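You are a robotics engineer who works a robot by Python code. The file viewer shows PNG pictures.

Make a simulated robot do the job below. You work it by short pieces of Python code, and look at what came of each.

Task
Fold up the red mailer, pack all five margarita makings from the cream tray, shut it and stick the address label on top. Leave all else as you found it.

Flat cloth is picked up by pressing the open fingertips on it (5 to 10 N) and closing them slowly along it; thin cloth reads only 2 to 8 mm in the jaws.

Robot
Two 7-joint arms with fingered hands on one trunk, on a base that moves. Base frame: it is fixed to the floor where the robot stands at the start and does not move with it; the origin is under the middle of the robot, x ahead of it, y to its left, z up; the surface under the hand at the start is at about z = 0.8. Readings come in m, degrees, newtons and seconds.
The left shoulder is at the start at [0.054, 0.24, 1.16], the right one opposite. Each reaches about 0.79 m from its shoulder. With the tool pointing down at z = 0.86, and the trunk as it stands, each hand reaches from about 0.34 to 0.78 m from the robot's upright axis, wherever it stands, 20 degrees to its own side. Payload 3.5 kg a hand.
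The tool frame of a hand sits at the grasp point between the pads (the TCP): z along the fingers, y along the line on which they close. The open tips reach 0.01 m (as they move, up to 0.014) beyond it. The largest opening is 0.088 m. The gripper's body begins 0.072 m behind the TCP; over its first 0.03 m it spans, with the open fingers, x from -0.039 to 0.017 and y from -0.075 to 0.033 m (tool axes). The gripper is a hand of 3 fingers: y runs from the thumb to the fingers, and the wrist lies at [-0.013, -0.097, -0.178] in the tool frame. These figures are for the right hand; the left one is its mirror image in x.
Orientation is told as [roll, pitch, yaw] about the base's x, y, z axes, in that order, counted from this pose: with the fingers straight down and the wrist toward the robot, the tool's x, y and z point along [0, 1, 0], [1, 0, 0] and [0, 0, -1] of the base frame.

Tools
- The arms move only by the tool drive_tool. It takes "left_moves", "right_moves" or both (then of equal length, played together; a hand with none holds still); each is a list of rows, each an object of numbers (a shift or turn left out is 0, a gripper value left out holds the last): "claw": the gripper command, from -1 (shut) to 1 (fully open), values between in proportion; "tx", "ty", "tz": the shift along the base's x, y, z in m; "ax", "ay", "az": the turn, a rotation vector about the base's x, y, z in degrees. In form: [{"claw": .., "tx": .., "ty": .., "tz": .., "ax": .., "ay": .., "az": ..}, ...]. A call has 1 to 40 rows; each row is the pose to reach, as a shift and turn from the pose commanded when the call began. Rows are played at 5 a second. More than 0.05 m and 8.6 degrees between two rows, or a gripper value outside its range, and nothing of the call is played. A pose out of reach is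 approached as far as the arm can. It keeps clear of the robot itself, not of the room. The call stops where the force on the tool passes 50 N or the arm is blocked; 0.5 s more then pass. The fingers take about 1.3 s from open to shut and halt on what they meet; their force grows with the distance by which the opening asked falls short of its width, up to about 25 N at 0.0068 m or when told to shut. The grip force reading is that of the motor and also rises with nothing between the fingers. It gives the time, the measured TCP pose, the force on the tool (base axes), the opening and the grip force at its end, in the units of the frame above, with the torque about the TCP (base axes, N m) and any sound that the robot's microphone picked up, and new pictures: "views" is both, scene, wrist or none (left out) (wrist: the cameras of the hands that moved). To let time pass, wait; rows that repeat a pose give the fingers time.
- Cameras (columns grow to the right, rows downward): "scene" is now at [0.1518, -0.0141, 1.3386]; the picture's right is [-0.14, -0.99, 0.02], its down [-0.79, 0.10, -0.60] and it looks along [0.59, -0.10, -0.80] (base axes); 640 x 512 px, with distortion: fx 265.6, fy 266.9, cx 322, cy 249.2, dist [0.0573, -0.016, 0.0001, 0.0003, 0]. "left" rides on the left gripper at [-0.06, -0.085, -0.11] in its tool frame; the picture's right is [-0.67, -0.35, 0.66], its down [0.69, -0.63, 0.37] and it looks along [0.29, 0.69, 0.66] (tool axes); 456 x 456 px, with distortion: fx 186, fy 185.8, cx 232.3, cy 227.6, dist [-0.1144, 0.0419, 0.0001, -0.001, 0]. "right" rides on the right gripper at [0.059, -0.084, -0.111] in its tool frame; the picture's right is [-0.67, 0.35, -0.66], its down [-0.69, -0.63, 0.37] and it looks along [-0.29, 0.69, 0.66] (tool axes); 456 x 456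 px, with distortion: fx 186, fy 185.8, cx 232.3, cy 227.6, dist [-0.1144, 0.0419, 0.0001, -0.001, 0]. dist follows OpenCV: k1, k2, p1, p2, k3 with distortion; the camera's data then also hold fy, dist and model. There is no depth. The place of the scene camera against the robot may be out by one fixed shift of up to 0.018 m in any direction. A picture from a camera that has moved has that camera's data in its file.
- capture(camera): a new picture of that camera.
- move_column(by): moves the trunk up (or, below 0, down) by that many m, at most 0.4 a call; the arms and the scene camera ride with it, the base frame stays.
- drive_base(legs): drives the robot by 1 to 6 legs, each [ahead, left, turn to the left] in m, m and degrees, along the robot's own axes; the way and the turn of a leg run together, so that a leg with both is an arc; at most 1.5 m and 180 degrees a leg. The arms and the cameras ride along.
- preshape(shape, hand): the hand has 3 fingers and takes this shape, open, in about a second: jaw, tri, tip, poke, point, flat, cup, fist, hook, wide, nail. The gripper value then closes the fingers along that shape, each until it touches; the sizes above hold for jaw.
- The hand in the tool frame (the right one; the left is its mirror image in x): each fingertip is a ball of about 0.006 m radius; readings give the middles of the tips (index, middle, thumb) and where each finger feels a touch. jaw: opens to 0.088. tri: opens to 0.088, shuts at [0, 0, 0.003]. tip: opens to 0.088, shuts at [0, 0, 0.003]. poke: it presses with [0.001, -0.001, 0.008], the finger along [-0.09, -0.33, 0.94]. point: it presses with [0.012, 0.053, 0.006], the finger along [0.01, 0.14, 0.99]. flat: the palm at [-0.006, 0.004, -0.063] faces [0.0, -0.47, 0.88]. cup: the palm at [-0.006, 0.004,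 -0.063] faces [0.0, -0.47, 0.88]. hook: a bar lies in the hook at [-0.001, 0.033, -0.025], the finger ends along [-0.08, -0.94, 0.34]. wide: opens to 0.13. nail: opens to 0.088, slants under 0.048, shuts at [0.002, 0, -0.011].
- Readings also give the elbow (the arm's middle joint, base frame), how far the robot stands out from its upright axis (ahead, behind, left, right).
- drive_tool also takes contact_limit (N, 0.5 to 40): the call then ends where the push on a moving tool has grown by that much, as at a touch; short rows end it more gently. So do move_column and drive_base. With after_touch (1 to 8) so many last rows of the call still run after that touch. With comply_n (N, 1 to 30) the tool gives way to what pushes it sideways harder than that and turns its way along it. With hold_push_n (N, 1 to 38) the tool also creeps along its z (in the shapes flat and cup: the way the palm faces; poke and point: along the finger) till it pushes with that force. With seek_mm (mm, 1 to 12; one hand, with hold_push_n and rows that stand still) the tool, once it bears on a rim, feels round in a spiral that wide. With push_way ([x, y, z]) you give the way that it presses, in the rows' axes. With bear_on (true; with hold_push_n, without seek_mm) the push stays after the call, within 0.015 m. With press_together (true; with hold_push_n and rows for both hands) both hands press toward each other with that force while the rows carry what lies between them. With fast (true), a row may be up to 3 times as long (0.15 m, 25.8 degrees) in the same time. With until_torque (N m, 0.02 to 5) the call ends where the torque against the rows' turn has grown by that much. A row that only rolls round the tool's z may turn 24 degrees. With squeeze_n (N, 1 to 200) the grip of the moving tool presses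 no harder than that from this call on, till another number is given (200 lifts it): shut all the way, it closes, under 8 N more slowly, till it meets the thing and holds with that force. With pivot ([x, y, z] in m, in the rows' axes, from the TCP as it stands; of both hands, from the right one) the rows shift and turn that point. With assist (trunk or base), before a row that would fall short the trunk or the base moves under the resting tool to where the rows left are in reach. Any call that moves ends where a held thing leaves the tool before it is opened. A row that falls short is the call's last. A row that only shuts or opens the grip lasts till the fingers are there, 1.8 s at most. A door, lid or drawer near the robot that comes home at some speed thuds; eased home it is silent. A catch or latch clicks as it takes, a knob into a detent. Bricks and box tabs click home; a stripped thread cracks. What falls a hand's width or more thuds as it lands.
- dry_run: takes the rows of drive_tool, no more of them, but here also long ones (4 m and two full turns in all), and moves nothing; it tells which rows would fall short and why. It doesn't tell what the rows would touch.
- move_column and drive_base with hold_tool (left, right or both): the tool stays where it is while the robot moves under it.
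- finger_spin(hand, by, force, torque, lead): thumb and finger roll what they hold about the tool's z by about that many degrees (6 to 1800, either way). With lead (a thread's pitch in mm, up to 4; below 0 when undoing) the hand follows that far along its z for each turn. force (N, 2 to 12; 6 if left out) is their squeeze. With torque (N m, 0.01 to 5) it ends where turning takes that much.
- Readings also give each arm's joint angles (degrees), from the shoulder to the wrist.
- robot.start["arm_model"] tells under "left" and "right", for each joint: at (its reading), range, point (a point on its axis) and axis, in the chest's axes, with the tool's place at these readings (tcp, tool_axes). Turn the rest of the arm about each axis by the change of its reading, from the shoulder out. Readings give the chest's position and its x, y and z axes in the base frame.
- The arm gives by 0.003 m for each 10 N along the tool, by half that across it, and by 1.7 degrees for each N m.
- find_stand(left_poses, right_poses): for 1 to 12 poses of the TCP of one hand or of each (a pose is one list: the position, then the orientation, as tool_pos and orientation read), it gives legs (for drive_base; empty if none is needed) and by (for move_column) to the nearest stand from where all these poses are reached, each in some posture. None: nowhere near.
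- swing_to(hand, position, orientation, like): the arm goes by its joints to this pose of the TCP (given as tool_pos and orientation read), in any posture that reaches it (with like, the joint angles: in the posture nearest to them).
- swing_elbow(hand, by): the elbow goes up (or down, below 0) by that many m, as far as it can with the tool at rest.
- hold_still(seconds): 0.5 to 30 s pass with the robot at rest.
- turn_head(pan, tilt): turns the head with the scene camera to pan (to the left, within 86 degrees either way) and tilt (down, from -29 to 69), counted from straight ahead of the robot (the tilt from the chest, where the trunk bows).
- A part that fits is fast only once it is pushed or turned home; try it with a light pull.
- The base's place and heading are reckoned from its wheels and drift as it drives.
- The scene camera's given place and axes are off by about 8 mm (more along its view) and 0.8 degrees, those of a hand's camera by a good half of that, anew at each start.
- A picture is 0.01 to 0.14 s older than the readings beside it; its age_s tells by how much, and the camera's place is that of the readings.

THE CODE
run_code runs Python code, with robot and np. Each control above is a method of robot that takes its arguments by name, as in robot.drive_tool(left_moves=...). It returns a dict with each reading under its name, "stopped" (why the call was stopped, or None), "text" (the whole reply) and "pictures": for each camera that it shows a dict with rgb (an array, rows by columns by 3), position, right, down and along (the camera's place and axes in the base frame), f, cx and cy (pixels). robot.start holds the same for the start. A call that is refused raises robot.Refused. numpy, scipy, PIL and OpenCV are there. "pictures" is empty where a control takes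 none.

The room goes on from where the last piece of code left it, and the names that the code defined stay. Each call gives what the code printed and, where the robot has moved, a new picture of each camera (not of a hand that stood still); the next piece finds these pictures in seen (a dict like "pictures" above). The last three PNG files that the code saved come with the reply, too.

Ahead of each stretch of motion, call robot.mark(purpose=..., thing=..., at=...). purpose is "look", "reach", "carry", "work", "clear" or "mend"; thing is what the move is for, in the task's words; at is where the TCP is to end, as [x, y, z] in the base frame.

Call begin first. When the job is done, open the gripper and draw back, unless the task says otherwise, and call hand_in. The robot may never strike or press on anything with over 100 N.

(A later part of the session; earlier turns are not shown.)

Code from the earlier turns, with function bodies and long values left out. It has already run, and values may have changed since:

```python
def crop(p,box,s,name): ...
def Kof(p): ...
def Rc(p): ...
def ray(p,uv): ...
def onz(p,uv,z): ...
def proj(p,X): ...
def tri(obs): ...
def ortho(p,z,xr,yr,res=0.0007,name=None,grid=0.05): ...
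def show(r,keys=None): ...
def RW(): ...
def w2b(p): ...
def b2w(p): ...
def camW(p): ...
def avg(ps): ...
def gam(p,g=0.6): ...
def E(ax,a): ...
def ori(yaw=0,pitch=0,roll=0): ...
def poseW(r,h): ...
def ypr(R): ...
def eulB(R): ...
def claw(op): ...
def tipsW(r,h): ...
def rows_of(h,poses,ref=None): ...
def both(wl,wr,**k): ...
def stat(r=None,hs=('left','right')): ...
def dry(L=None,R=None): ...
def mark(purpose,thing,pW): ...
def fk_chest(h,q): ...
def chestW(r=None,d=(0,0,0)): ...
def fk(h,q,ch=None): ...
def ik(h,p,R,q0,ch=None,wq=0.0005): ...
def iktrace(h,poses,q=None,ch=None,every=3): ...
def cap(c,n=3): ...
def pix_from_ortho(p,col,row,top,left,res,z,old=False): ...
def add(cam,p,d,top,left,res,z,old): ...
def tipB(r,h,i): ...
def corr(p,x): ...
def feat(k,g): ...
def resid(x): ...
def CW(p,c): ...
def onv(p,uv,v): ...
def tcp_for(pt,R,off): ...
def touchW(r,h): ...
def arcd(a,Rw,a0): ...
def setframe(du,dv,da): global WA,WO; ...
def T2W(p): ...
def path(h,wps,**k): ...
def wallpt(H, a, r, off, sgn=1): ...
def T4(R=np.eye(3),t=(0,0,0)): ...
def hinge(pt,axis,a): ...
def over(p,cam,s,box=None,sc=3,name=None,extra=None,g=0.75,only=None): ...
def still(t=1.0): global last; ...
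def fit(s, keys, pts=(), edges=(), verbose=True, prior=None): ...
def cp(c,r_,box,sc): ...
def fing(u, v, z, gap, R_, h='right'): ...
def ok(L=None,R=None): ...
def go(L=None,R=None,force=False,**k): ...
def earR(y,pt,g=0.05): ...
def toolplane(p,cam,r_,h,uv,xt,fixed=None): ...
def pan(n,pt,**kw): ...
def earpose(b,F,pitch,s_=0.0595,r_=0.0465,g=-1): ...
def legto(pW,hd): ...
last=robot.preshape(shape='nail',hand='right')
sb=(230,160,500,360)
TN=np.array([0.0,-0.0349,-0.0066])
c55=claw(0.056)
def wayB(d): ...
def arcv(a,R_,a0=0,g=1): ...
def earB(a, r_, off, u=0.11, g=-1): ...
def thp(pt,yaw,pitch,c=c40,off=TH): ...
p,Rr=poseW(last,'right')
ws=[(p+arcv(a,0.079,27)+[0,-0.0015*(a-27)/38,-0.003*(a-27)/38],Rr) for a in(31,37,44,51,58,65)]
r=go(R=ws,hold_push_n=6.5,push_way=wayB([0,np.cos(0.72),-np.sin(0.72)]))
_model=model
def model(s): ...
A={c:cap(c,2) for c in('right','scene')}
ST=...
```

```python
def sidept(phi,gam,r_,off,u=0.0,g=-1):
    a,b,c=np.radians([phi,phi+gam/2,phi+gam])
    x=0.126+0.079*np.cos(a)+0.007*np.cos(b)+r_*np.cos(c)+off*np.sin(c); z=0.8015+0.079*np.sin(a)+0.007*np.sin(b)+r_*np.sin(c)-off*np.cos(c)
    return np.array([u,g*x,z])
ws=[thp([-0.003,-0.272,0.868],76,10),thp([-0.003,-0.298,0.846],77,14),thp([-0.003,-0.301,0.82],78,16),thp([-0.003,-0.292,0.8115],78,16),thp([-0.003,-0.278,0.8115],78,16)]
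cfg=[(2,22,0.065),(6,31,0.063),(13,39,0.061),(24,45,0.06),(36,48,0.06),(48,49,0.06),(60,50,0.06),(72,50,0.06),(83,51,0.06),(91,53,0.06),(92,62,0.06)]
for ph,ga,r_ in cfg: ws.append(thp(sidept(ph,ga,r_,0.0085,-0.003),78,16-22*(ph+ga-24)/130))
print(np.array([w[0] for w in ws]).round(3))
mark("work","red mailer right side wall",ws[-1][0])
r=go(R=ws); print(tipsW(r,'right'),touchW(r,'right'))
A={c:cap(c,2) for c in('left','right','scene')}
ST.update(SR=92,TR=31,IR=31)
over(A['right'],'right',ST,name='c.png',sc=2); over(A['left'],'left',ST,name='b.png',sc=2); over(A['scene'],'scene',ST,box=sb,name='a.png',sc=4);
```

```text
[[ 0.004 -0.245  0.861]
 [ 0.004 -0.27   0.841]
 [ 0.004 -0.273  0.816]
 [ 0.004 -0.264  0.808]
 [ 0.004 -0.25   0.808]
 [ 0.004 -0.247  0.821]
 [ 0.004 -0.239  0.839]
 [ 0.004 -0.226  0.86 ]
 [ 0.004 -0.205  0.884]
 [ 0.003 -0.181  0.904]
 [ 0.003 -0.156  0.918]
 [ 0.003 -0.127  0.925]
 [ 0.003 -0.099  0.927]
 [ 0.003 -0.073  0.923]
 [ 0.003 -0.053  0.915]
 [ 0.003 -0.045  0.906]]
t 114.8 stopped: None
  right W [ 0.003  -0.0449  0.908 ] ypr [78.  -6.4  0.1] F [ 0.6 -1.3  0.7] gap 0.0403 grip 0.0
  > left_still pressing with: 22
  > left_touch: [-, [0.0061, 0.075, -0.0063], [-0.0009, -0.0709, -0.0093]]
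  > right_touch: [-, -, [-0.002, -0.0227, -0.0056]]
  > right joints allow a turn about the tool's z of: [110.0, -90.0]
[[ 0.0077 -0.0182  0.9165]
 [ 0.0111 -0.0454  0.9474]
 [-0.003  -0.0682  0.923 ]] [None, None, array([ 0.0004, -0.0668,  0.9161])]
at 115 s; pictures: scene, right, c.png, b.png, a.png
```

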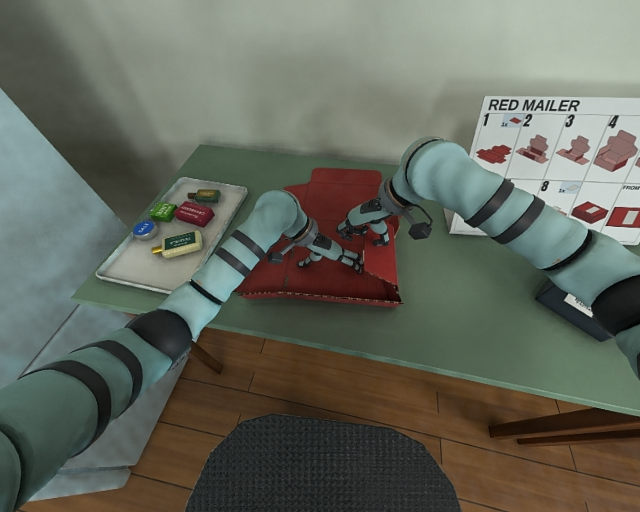

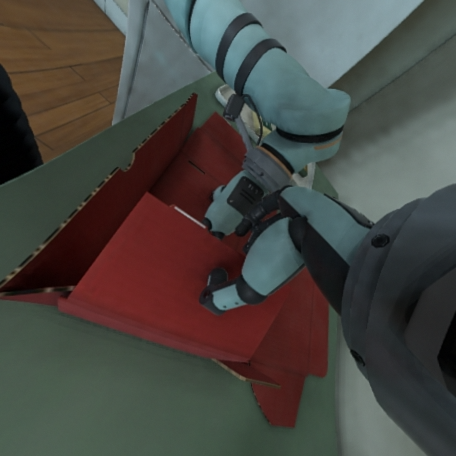

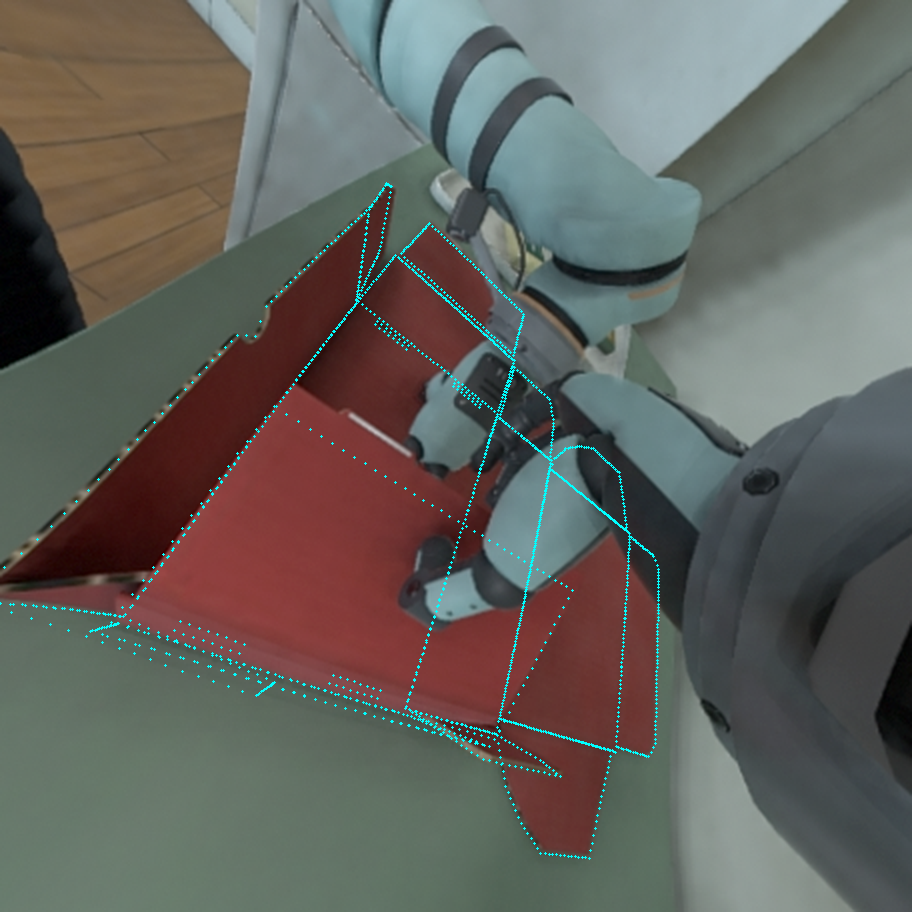

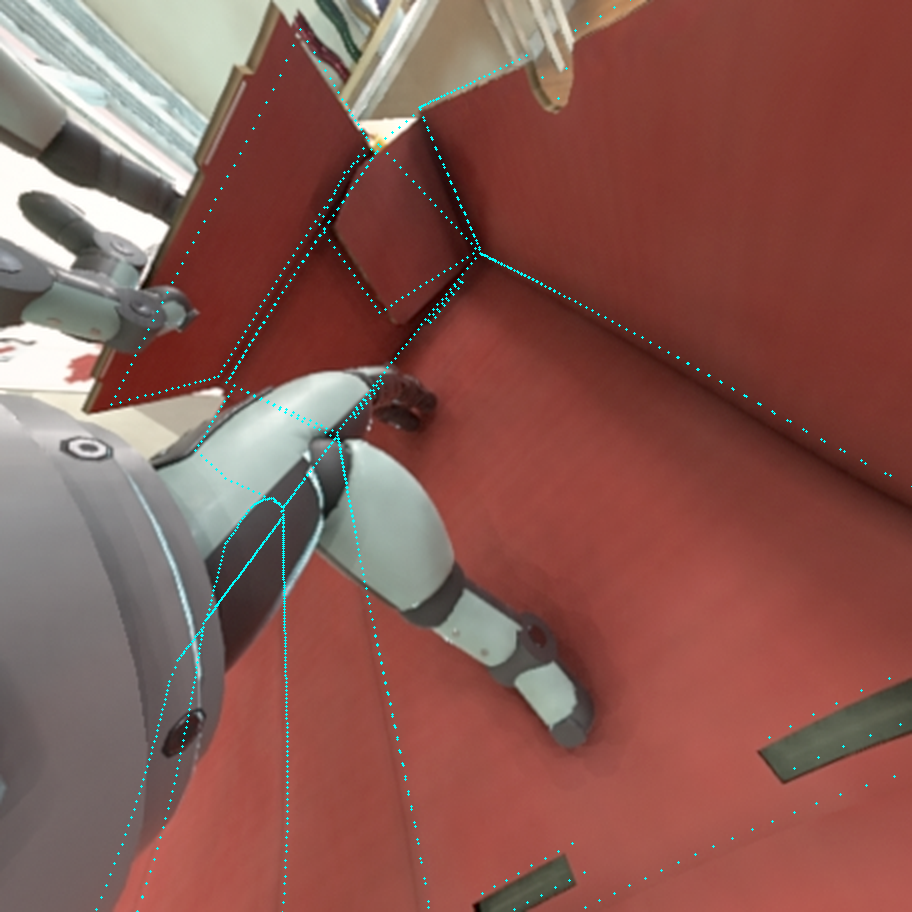

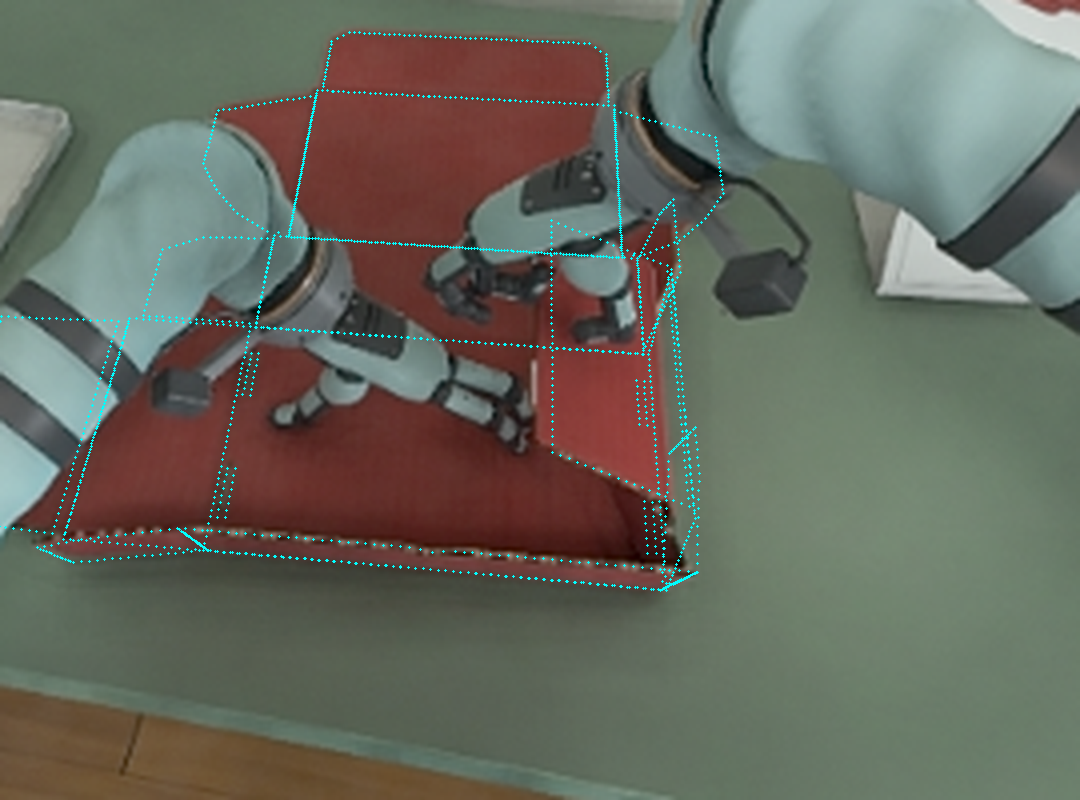

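```python
ws=[thp(sidept(ph,ga,r_,0.0085,-0.003),78,pt) for ph,ga,r_,pt in((90,48,0.06,-4),(80,41,0.06,-2),(69,34,0.061,0),(58,28,0.062,2),(48,22,0.064,3),(43,20,0.066,3))]
ws+=[thp([-0.003,-0.228,0.94],78,3,c55),thp([0.0,-0.215,0.962],79,2,c55)]
mark("clear","red mailer right side wall",ws[-1][0])
r=go(R=ws); print(tipsW(r,'right'))
last=robot.preshape(shape='jaw',hand='right')
A={c:cap(c,2) for c in('left','right','scene')}
ST.update(SR=48,TR=11,IR=11)
over(A['right'],'right',ST,name='c.png',sc=2); over(A['left'],'left',ST,name='b.png',sc=2); over(A['scene'],'scene',ST,box=sb,name='a.png',sc=4);
```

```text
t 116.9 stopped: None
  right W [ 0.0041 -0.1883  0.9521] ypr [78.9  2.2 -0.1] F [-0.3 -0.2  0.1] gap 0.0561 grip 0.0
  > left_still pressing with: 22
  > left_touch: [-, [0.0071, 0.0752, -0.006], [-0.0009, -0.0714, -0.0089]]
  > right joints allow a turn about the tool's z of: [120.0, -70.0]
[[ 0.0108 -0.1553  0.9591]
 [ 0.0109 -0.1944  0.9913]
 [-0.0028 -0.2217  0.9581]]
at 118 s; pictures: scene, right, c.png, b.png, a.png
```

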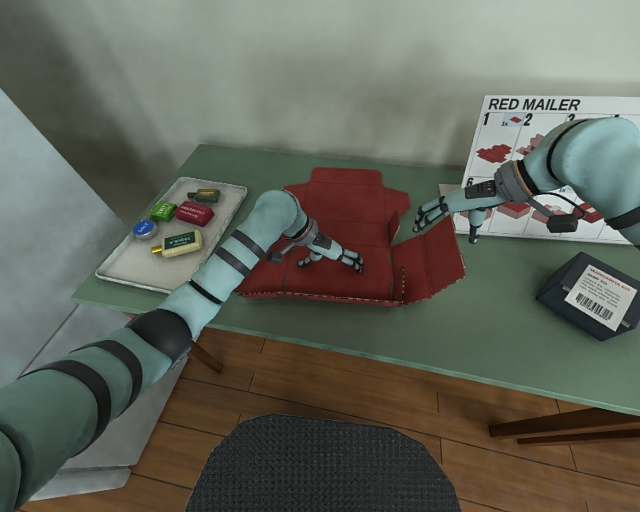

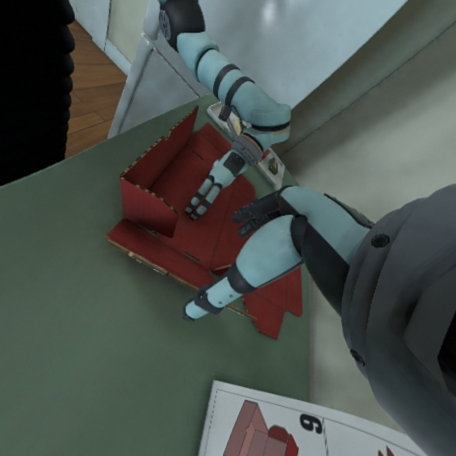

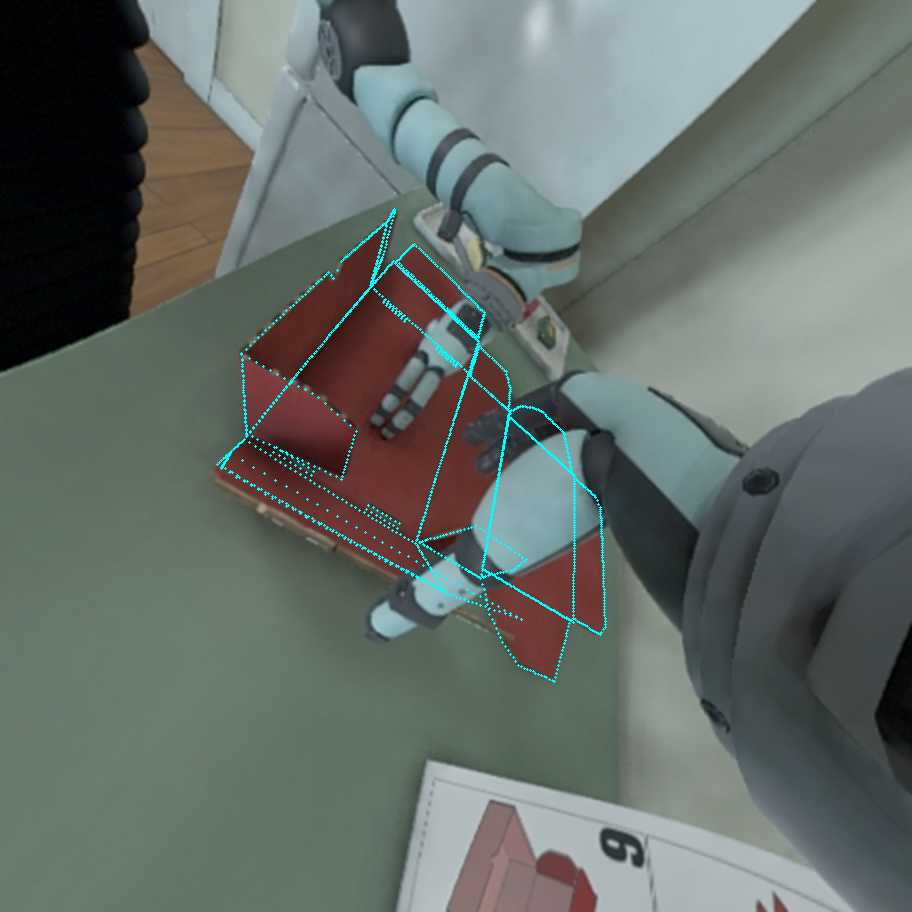

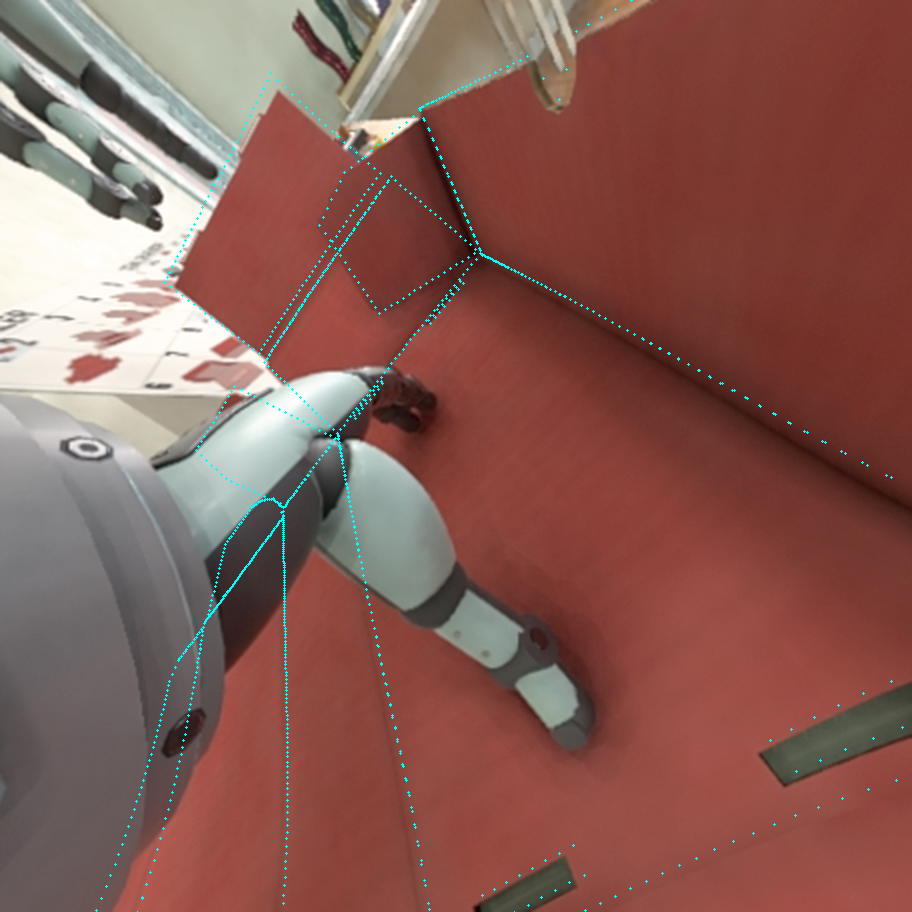

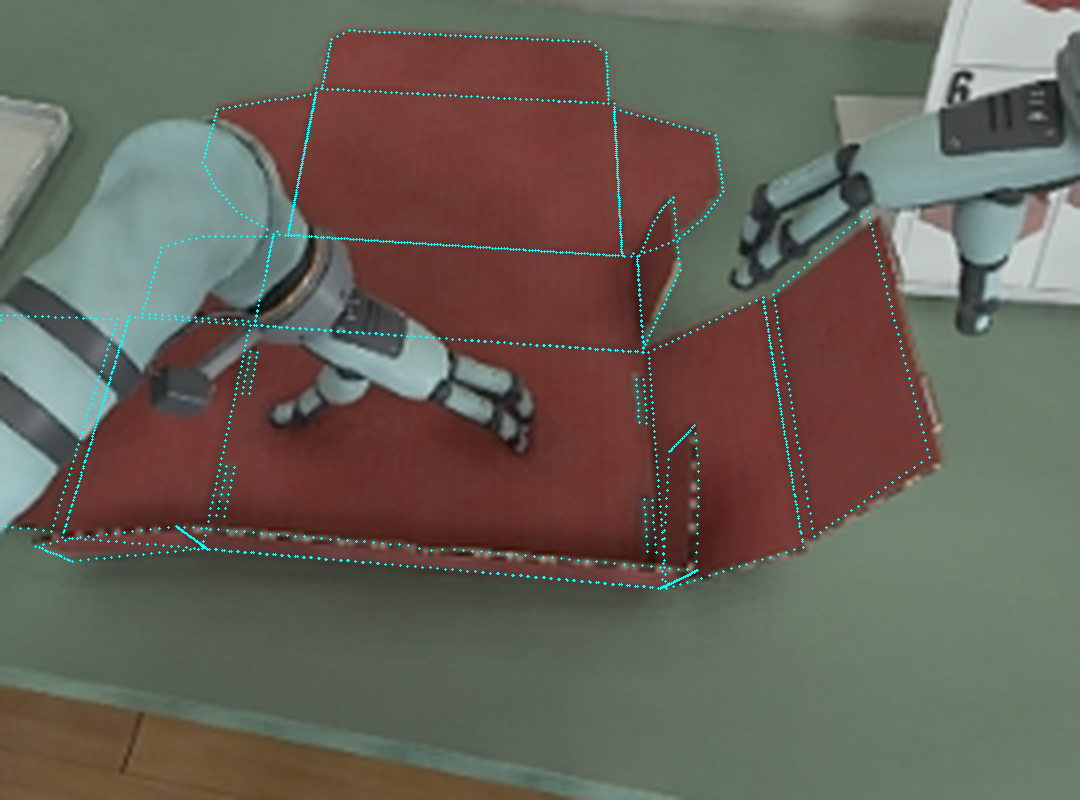

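```python
ST.update(SR=48,TR=9,IR=9)
pl_,Rl=poseW(last,'left')
WL=[(pl_+[0.003,0.004,0.05],Rl),([-0.01,0.09,0.905],ori(-65,1)),([-0.06,0.15,0.908],ori(-30,3)),([-0.095,0.168,0.905],ori(-4,5))]
WR=[([0.008,-0.15,0.958],ori(80,2)),([0.012,-0.04,0.945],ori(80,2)),([0.014,-0.01,0.88],ori(80,1.6)),([0.014,-0.008,0.822],ori(80,1.6))]
L,R=both(WL,WR); print(len(L))
mark("reach","red mailer front left ear",WL[-1][0])
r=go(L,R); print(r['left_joint angles'],r['right_joint angles'],b2w(r['right_elbow']))
mark("work","red mailer",[0.014,-0.008,0.81])
p,Rr=poseW(last,'right')
r=go(R=[(p+[0,0,-0.008],Rr)]+[(p+[0,0,-0.012],Rr)]*4,hold_push_n=22,bear_on=True); print('tau',np.array(r['right_wrist_torque'])@RW(),touchW(r,'right'))
mark("reach","red mailer front left ear",[-0.105,0.168,0.862])
last=robot.preshape(shape='jaw',hand='left')
A={c:cap(c,2) for c in('left','right','scene')}
over(A['right'],'right',ST,name='c.png',sc=2); over(A['left'],'left',ST,name='b.png',sc=2); over(A['scene'],'scene',ST,box=(200,160,470,360),name='a.png',sc=4);
```

```text
13
t 121.5 stopped: None
  left W [-0.0962  0.1689  0.8953] ypr [-4.1  4.7 -0.8] F [ 0.1  0.4 -0.4] gap 0.1297 grip 0.0
  right W [ 0.0149 -0.0082  0.8183] ypr [80.   1.7 -0.2] F [-0.6  0.7  0.4] gap 0.0812 grip 0.1
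  > left joints allow a turn about the tool's z of: [320.0, -50.0]
  > right joints allow a turn about the tool's z of: [120.0, -80.0]
[13.4, 23.5, -19.2, 142.0, 50.5, -124.3, 74.4] [51.6, 26.5, -45.0, 83.2, 90.4, -74.2, -12.9] [-0.1911 -0.3171  0.9823]
t 123.3 stopped: None
  right W [ 0.017  -0.0069  0.8094] ypr [79.7  2.1 -0.4] F [ 0.7 -2.6 21.8] gap 0.0807 grip 0.0
  > left_mean force: [-0.28, -0.05, -0.03]
  > right_mean force: [0.23, -1.17, 25.48]
  > right_still pressing with: 22
  > right_touch: [-, [-0.0067, 0.0518, 0.0094], [0.0016, -0.0542, 0.005]]
  > right joints allow a turn about the tool's z of: [120.0, -70.0]
tau [-0.0366 -0.0816 -0.05  ] [None, array([0.0329, 0.0432, 0.802 ]), array([ 0.0058, -0.0597,  0.8024])]
at 126 s; pictures: scene, right, left, c.png, b.png, a.png
```

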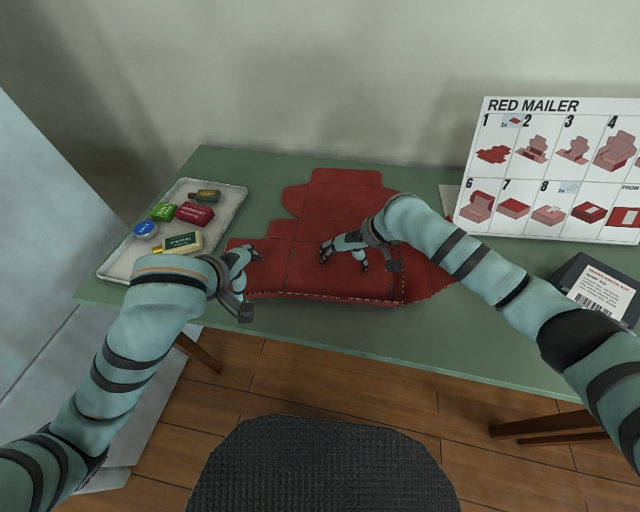

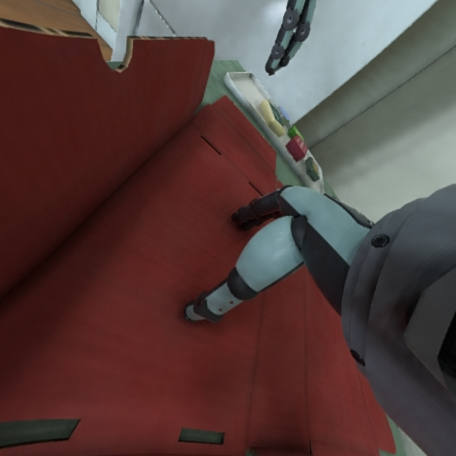

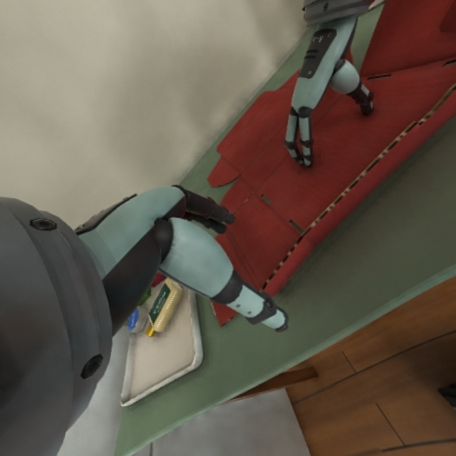

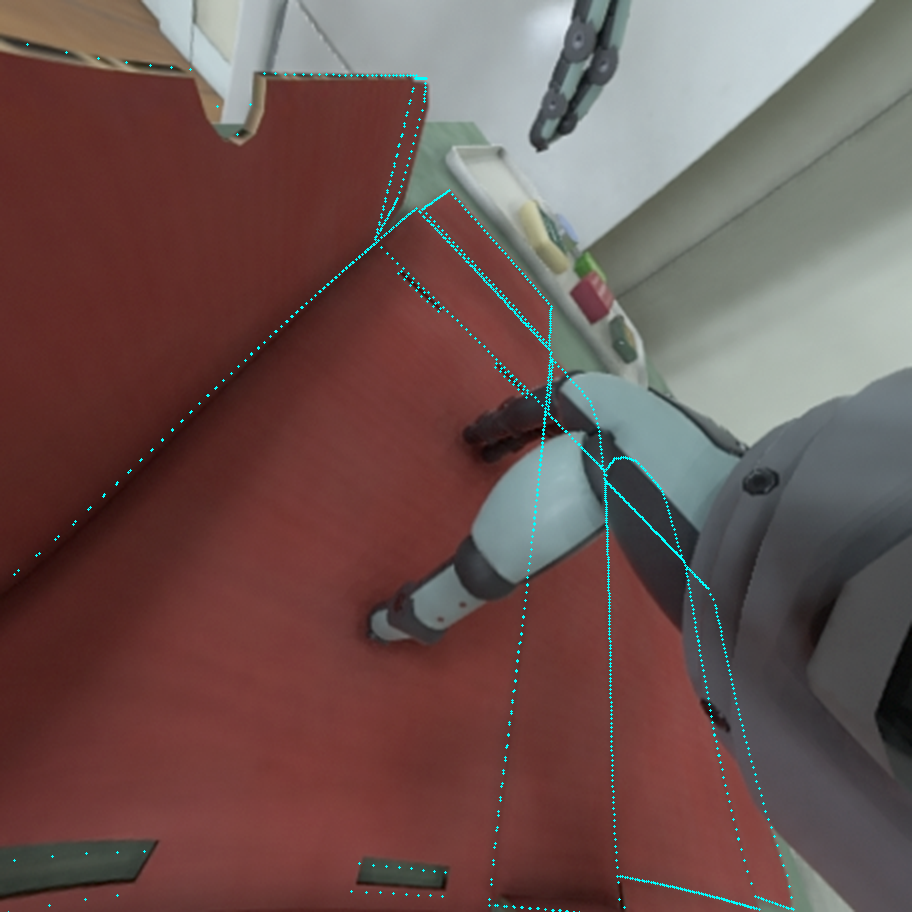

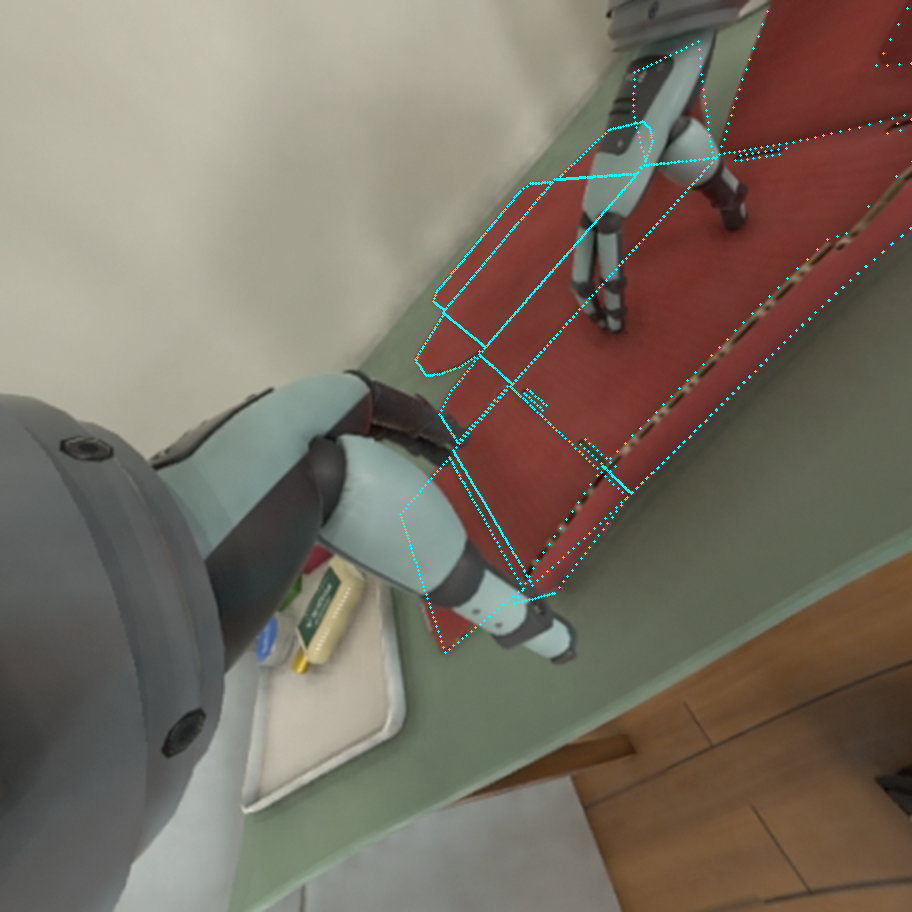

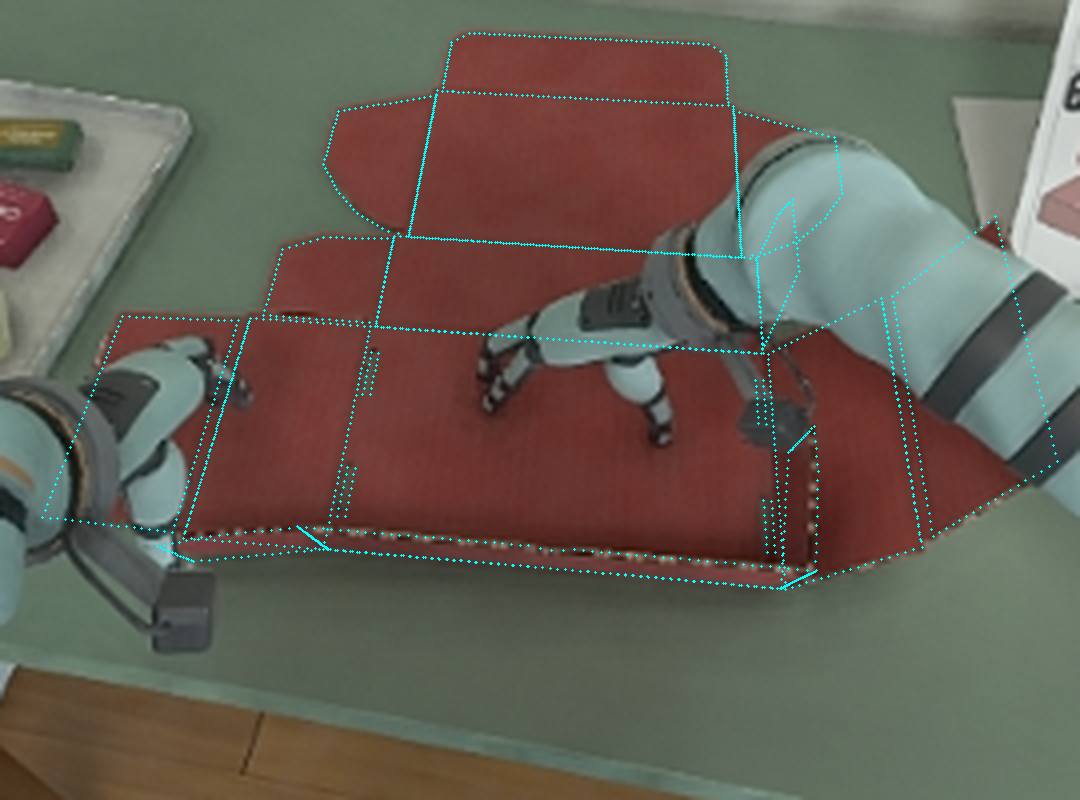

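```python
ST.update(F=70.5,FL=-9)
PC=np.array([0,-0.003,0.003])
p0,Rg=earpose(-9,70.5,8,g=1); print(p0)
mark("reach","red mailer front left ear",p0)
down=[(p0+[0.003,0.001,0.028],ori(2,6),claw(0.05)),(p0+[0.001,0,0.017],Rg,claw(0.03)),(p0+[0,0,0.007],Rg,claw(0.018)),(p0,Rg,claw(0.012)),(p0,Rg,-1)]
bs=-9+168*np.r_[0.025,np.linspace(0.07,0.975,21),1]
def tl(b):
    F=min(79,70.5+(b+9)/6) if b<135 else 79-6*(b-135)/24; pt=8-5*(b+9)/168; p_,R_=earpose(b,F,pt,g=1); return (p_,ori(-(b+7*max(0,(b-135)/24)),pt),-1)
turn=[tl(b) for b in bs]
print(ok(L=down+turn))
r=go(L=down,squeeze_n=10); print(tipsW(r,'left'),touchW(r,'left'),r.get('left_touch'))
```

```text
[-0.1032  0.1693  0.8585]
True
t 129.7 stopped: None
  left W [-0.1034  0.1695  0.8583] ypr [8.9 8.3 0.1] F [ 1.  -1.9 -1.1] gap 0.0 grip 10.4
  > left_touch: [[-0.004, -0.0001, 0.0042], [0.0088, -0.0007, 0.0033], [0.0001, -0.0054, 0.0025]]
  > right_still pressing with: 22
  > right_touch: [-, [-0.0068, 0.053, 0.0087], [0.0032, -0.056, 0.0063]]
  > left joints allow a turn about the tool's z of: [330.0, -50.0]
[[-0.1004  0.1662  0.8555]
 [-0.1012  0.1788  0.8569]
 [-0.111   0.1689  0.8538]] [array([-0.1023,  0.1656,  0.8541]), array([-0.105 ,  0.1781,  0.8549]), array([-0.1084,  0.1688,  0.855 ])] [[-0.004, -0.0001, 0.0042], [0.0088, -0.0007, 0.0033], [0.0001, -0.0054, 0.0025]]
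at 130 s; pictures: scene, left
```

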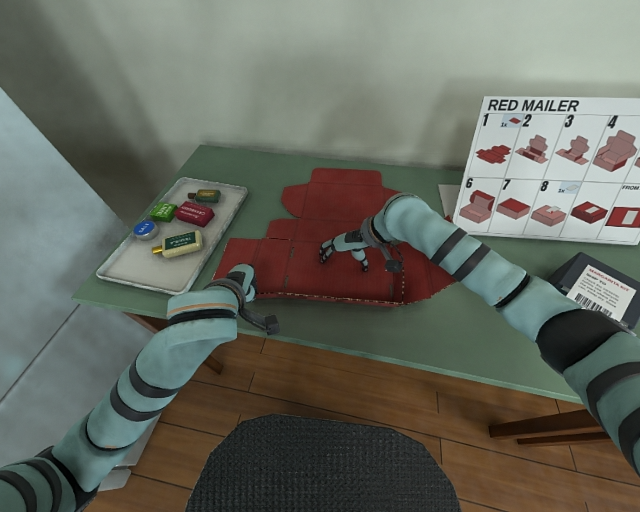

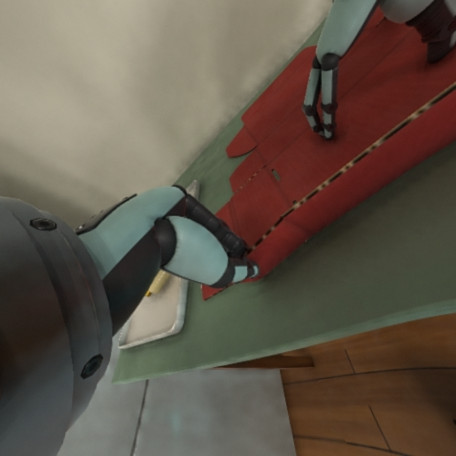

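```python
mark("work","red mailer front left ear",turn[-1][0])
r=go(L=turn); print(touchW(r,'left'),r['left_joint angles']); still(2)
A={c:cap(c,2) for c in('left','right','scene')}
ST.update(F=66,FL=150)
over(A['right'],'right',ST,name='c.png',box=(60,0,320,200),sc=4,only=['F','FL','base']); over(A['scene'],'scene',ST,box=(200,160,470,360),name='a.png',sc=4);
```

```text
Traceback (most recent call last):
  File "code72", line 3, in <module>
    r=go(L=turn); print(touchW(r,'left'),r['left_joint angles']); still(2)
  File "code44", line 12, in go
    return _go(L,R,**k)
  File "code7", line 62, in go
    last=robot.drive_tool(**a,**k); stat(last,[h for h,x in(('left',L),('right',R)) if x is not None]); return last
Refused: row 20 steps farther than a row can; nothing moved
at 131 s; pictures: scene
```

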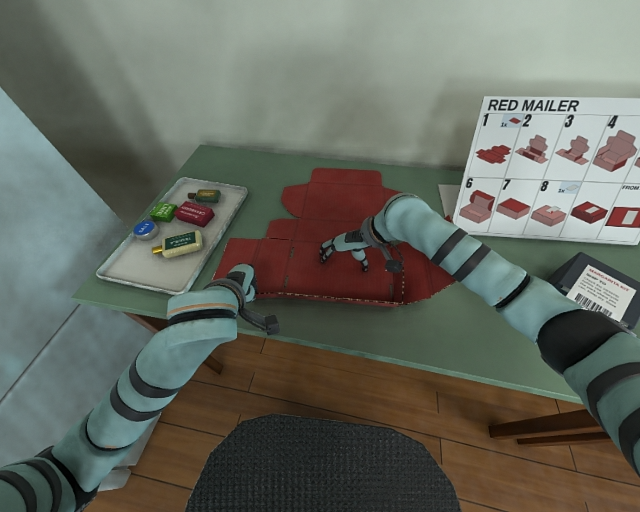

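```python
bs=np.r_[-5,np.linspace(2,135,18),141,147,152.5,157,159]
turn=[tl(b) for b in bs]
r=go(L=turn); print(touchW(r,'left'),r['left_joint angles']); still(2)
A={c:cap(c,2) for c in('left','right','scene')}
ST.update(F=66,FL=150)
over(A['right'],'right',ST,name='c.png',box=(60,0,320,200),sc=4,only=['F','FL','base']); over(A['scene'],'scene',ST,box=(200,160,470,360),name='a.png',sc=4);
```

```text
t 138.0 stopped: None
  left W [-0.0814  0.0793  0.8693] ypr [-165.5    2.5    0. ] F [1.9 0.8 2.6] gap 0.0 grip 9.6
  > left_touch: [[-0.0056, 0.0033, -0.0082], [0.0085, 0.0226, -0.007], [0.0003, -0.0057, 0.004]]
  > right_still pressing with: 22
  > right_touch: [-, [-0.0083, 0.0524, 0.0095], [0.0025, -0.0556, 0.0063]]
  > left joints allow a turn about the tool's z of: [160.0, -180.0]
[array([-0.0856,  0.084 ,  0.8776]), array([-0.1008,  0.0655,  0.8773]), array([-0.076 ,  0.0804,  0.8651])] [64.9, 32.0, -56.8, 82.9, 149.8, -130.0, -55.9]
t 140.1 {'left': array([1.93, 1.19, 3.29]), 'right': array([-1.42, -3.17, 22.  ])} torque R [-0.149 -0.026  0.03 ]
at 142 s; pictures: scene, left, c.png, a.png
```

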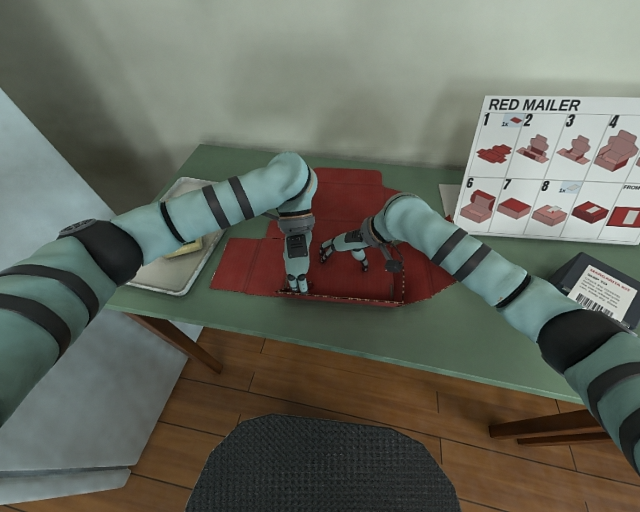

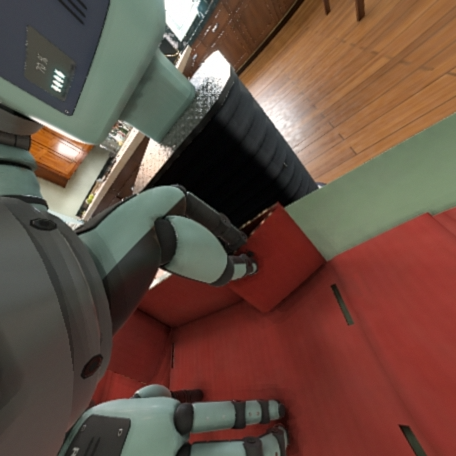

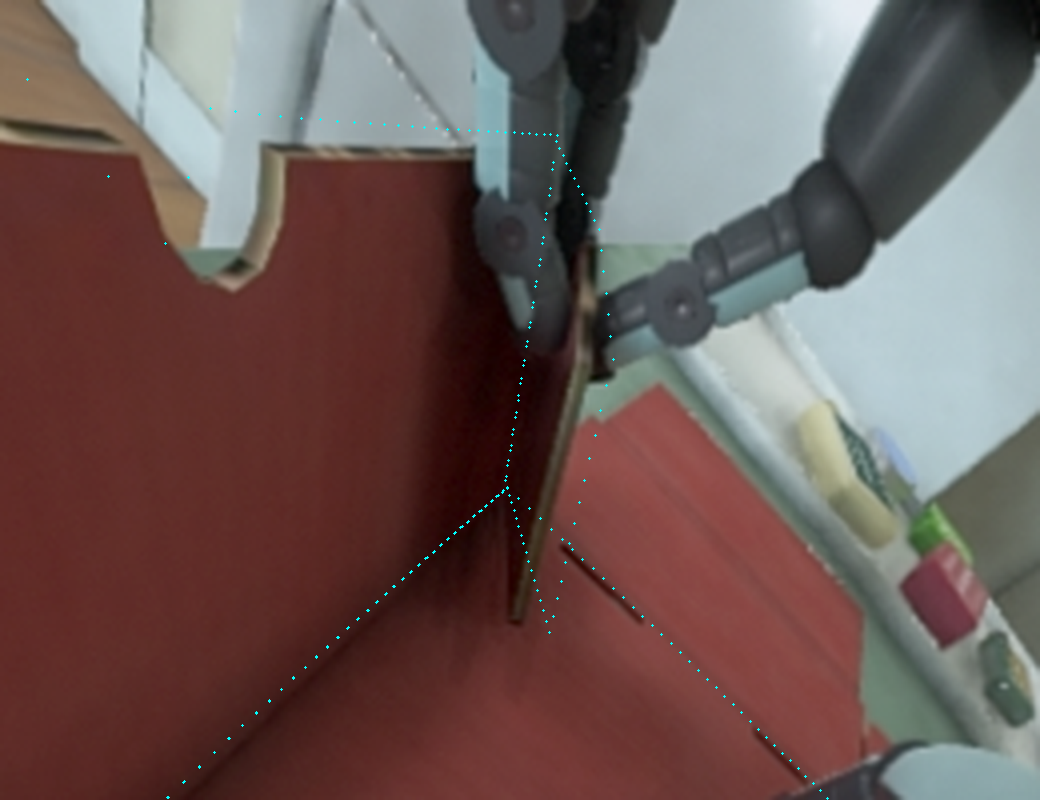

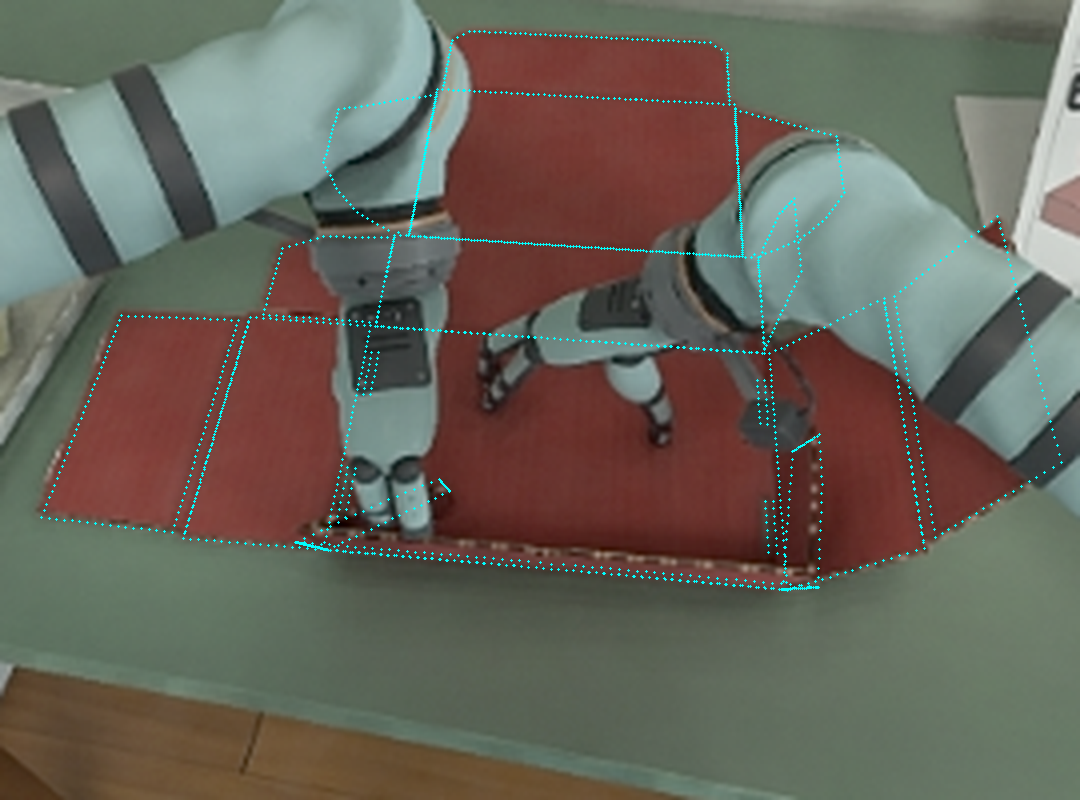

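```python
back=[earpose(b,F,2,g=1)+(c,) for b,F,c in((158,72,-1),(150,73,-1),(142,73,claw(0.008)),(134,73,claw(0.008)),(126,72,claw(0.008)),(118,72,claw(0.01)),(110,71,claw(0.012)),(102,71,claw(0.016)),(94,71,claw(0.022)),(88,71,claw(0.03)))]
pe=back[-1][0]
back+=[(pe+[0.002,0.003,0.018],ori(-84,2),claw(0.036)),(pe+[0.015,0.012,0.04],ori(-78,3),claw(0.045)),(pe+[0.05,0.03,0.045],ori(-73,4),claw(0.055)),(pe+[0.085,0.042,0.03],ori(-72,5),claw(0.06))]
mark("clear","red mailer front left ear",back[-1][0])
r=go(L=back)
mark("reach","red mailer back left ear",[0.117,0.178,0.81])
last=robot.preshape(shape='nail',hand='left')
Rl=ori(-72,5); tgt=tcp_for([0.106,0.210,0.812],Rl,TN)
L=path('left',[(tgt+[-0.012,0.0,0.035],Rl,c55),(tgt,Rl,c55)],step=0.03)
r=go(L=L); print(tipsW(r,'left'),r['left_fingertips'])
A={c:cap(c,2) for c in('left','right','scene')}
ST.update(F=70,FL=88)
over(A['right'],'right',ST,name='c.png',box=(60,0,320,200),sc=4,only=['F','FL','base']); over(A['scene'],'scene',ST,box=(200,160,470,360),name='a.png',sc=4); over(A['left'],'left',ST,name='b.png',box=(130,150,380,400),sc=4,extra=tipsW(last,'left'));
```

```text
t 145.4 stopped: None
  left W [0.026  0.1635 0.9045] ypr [-72.3   5.4   0.1] F [-0.8 -0.2 -0.7] gap 0.0594 grip 0.1
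  > right_still pressing with: 22
  > right_touch: [-, [-0.0067, 0.0518, 0.0092], [0.0028, -0.0559, 0.0064]]
  > left joints allow a turn about the tool's z of: [220.0, -120.0]
t 148.6 stopped: None
  left W [0.1218 0.1762 0.8082] ypr [-72.2   4.9  -0.2] F [-1.   0.2  0.2] gap 0.0559 grip 0.0
  > right_still pressing with: 22
  > right_touch: [-, [-0.0066, 0.052, 0.0101], [0.0032, -0.0552, 0.0063]]
  > left joints allow a turn about the tool's z of: [20.0, -170.0]
[[0.1323 0.1447 0.8166]
 [0.1279 0.1845 0.8475]
 [0.111  0.2105 0.8119]] [[0.0003, 0.0338, -0.0055], [0.0082, -0.0026, -0.0397], [0.0002, -0.0355, -0.0068]]
at 150 s; pictures: scene, left, c.png, a.png, b.png
```

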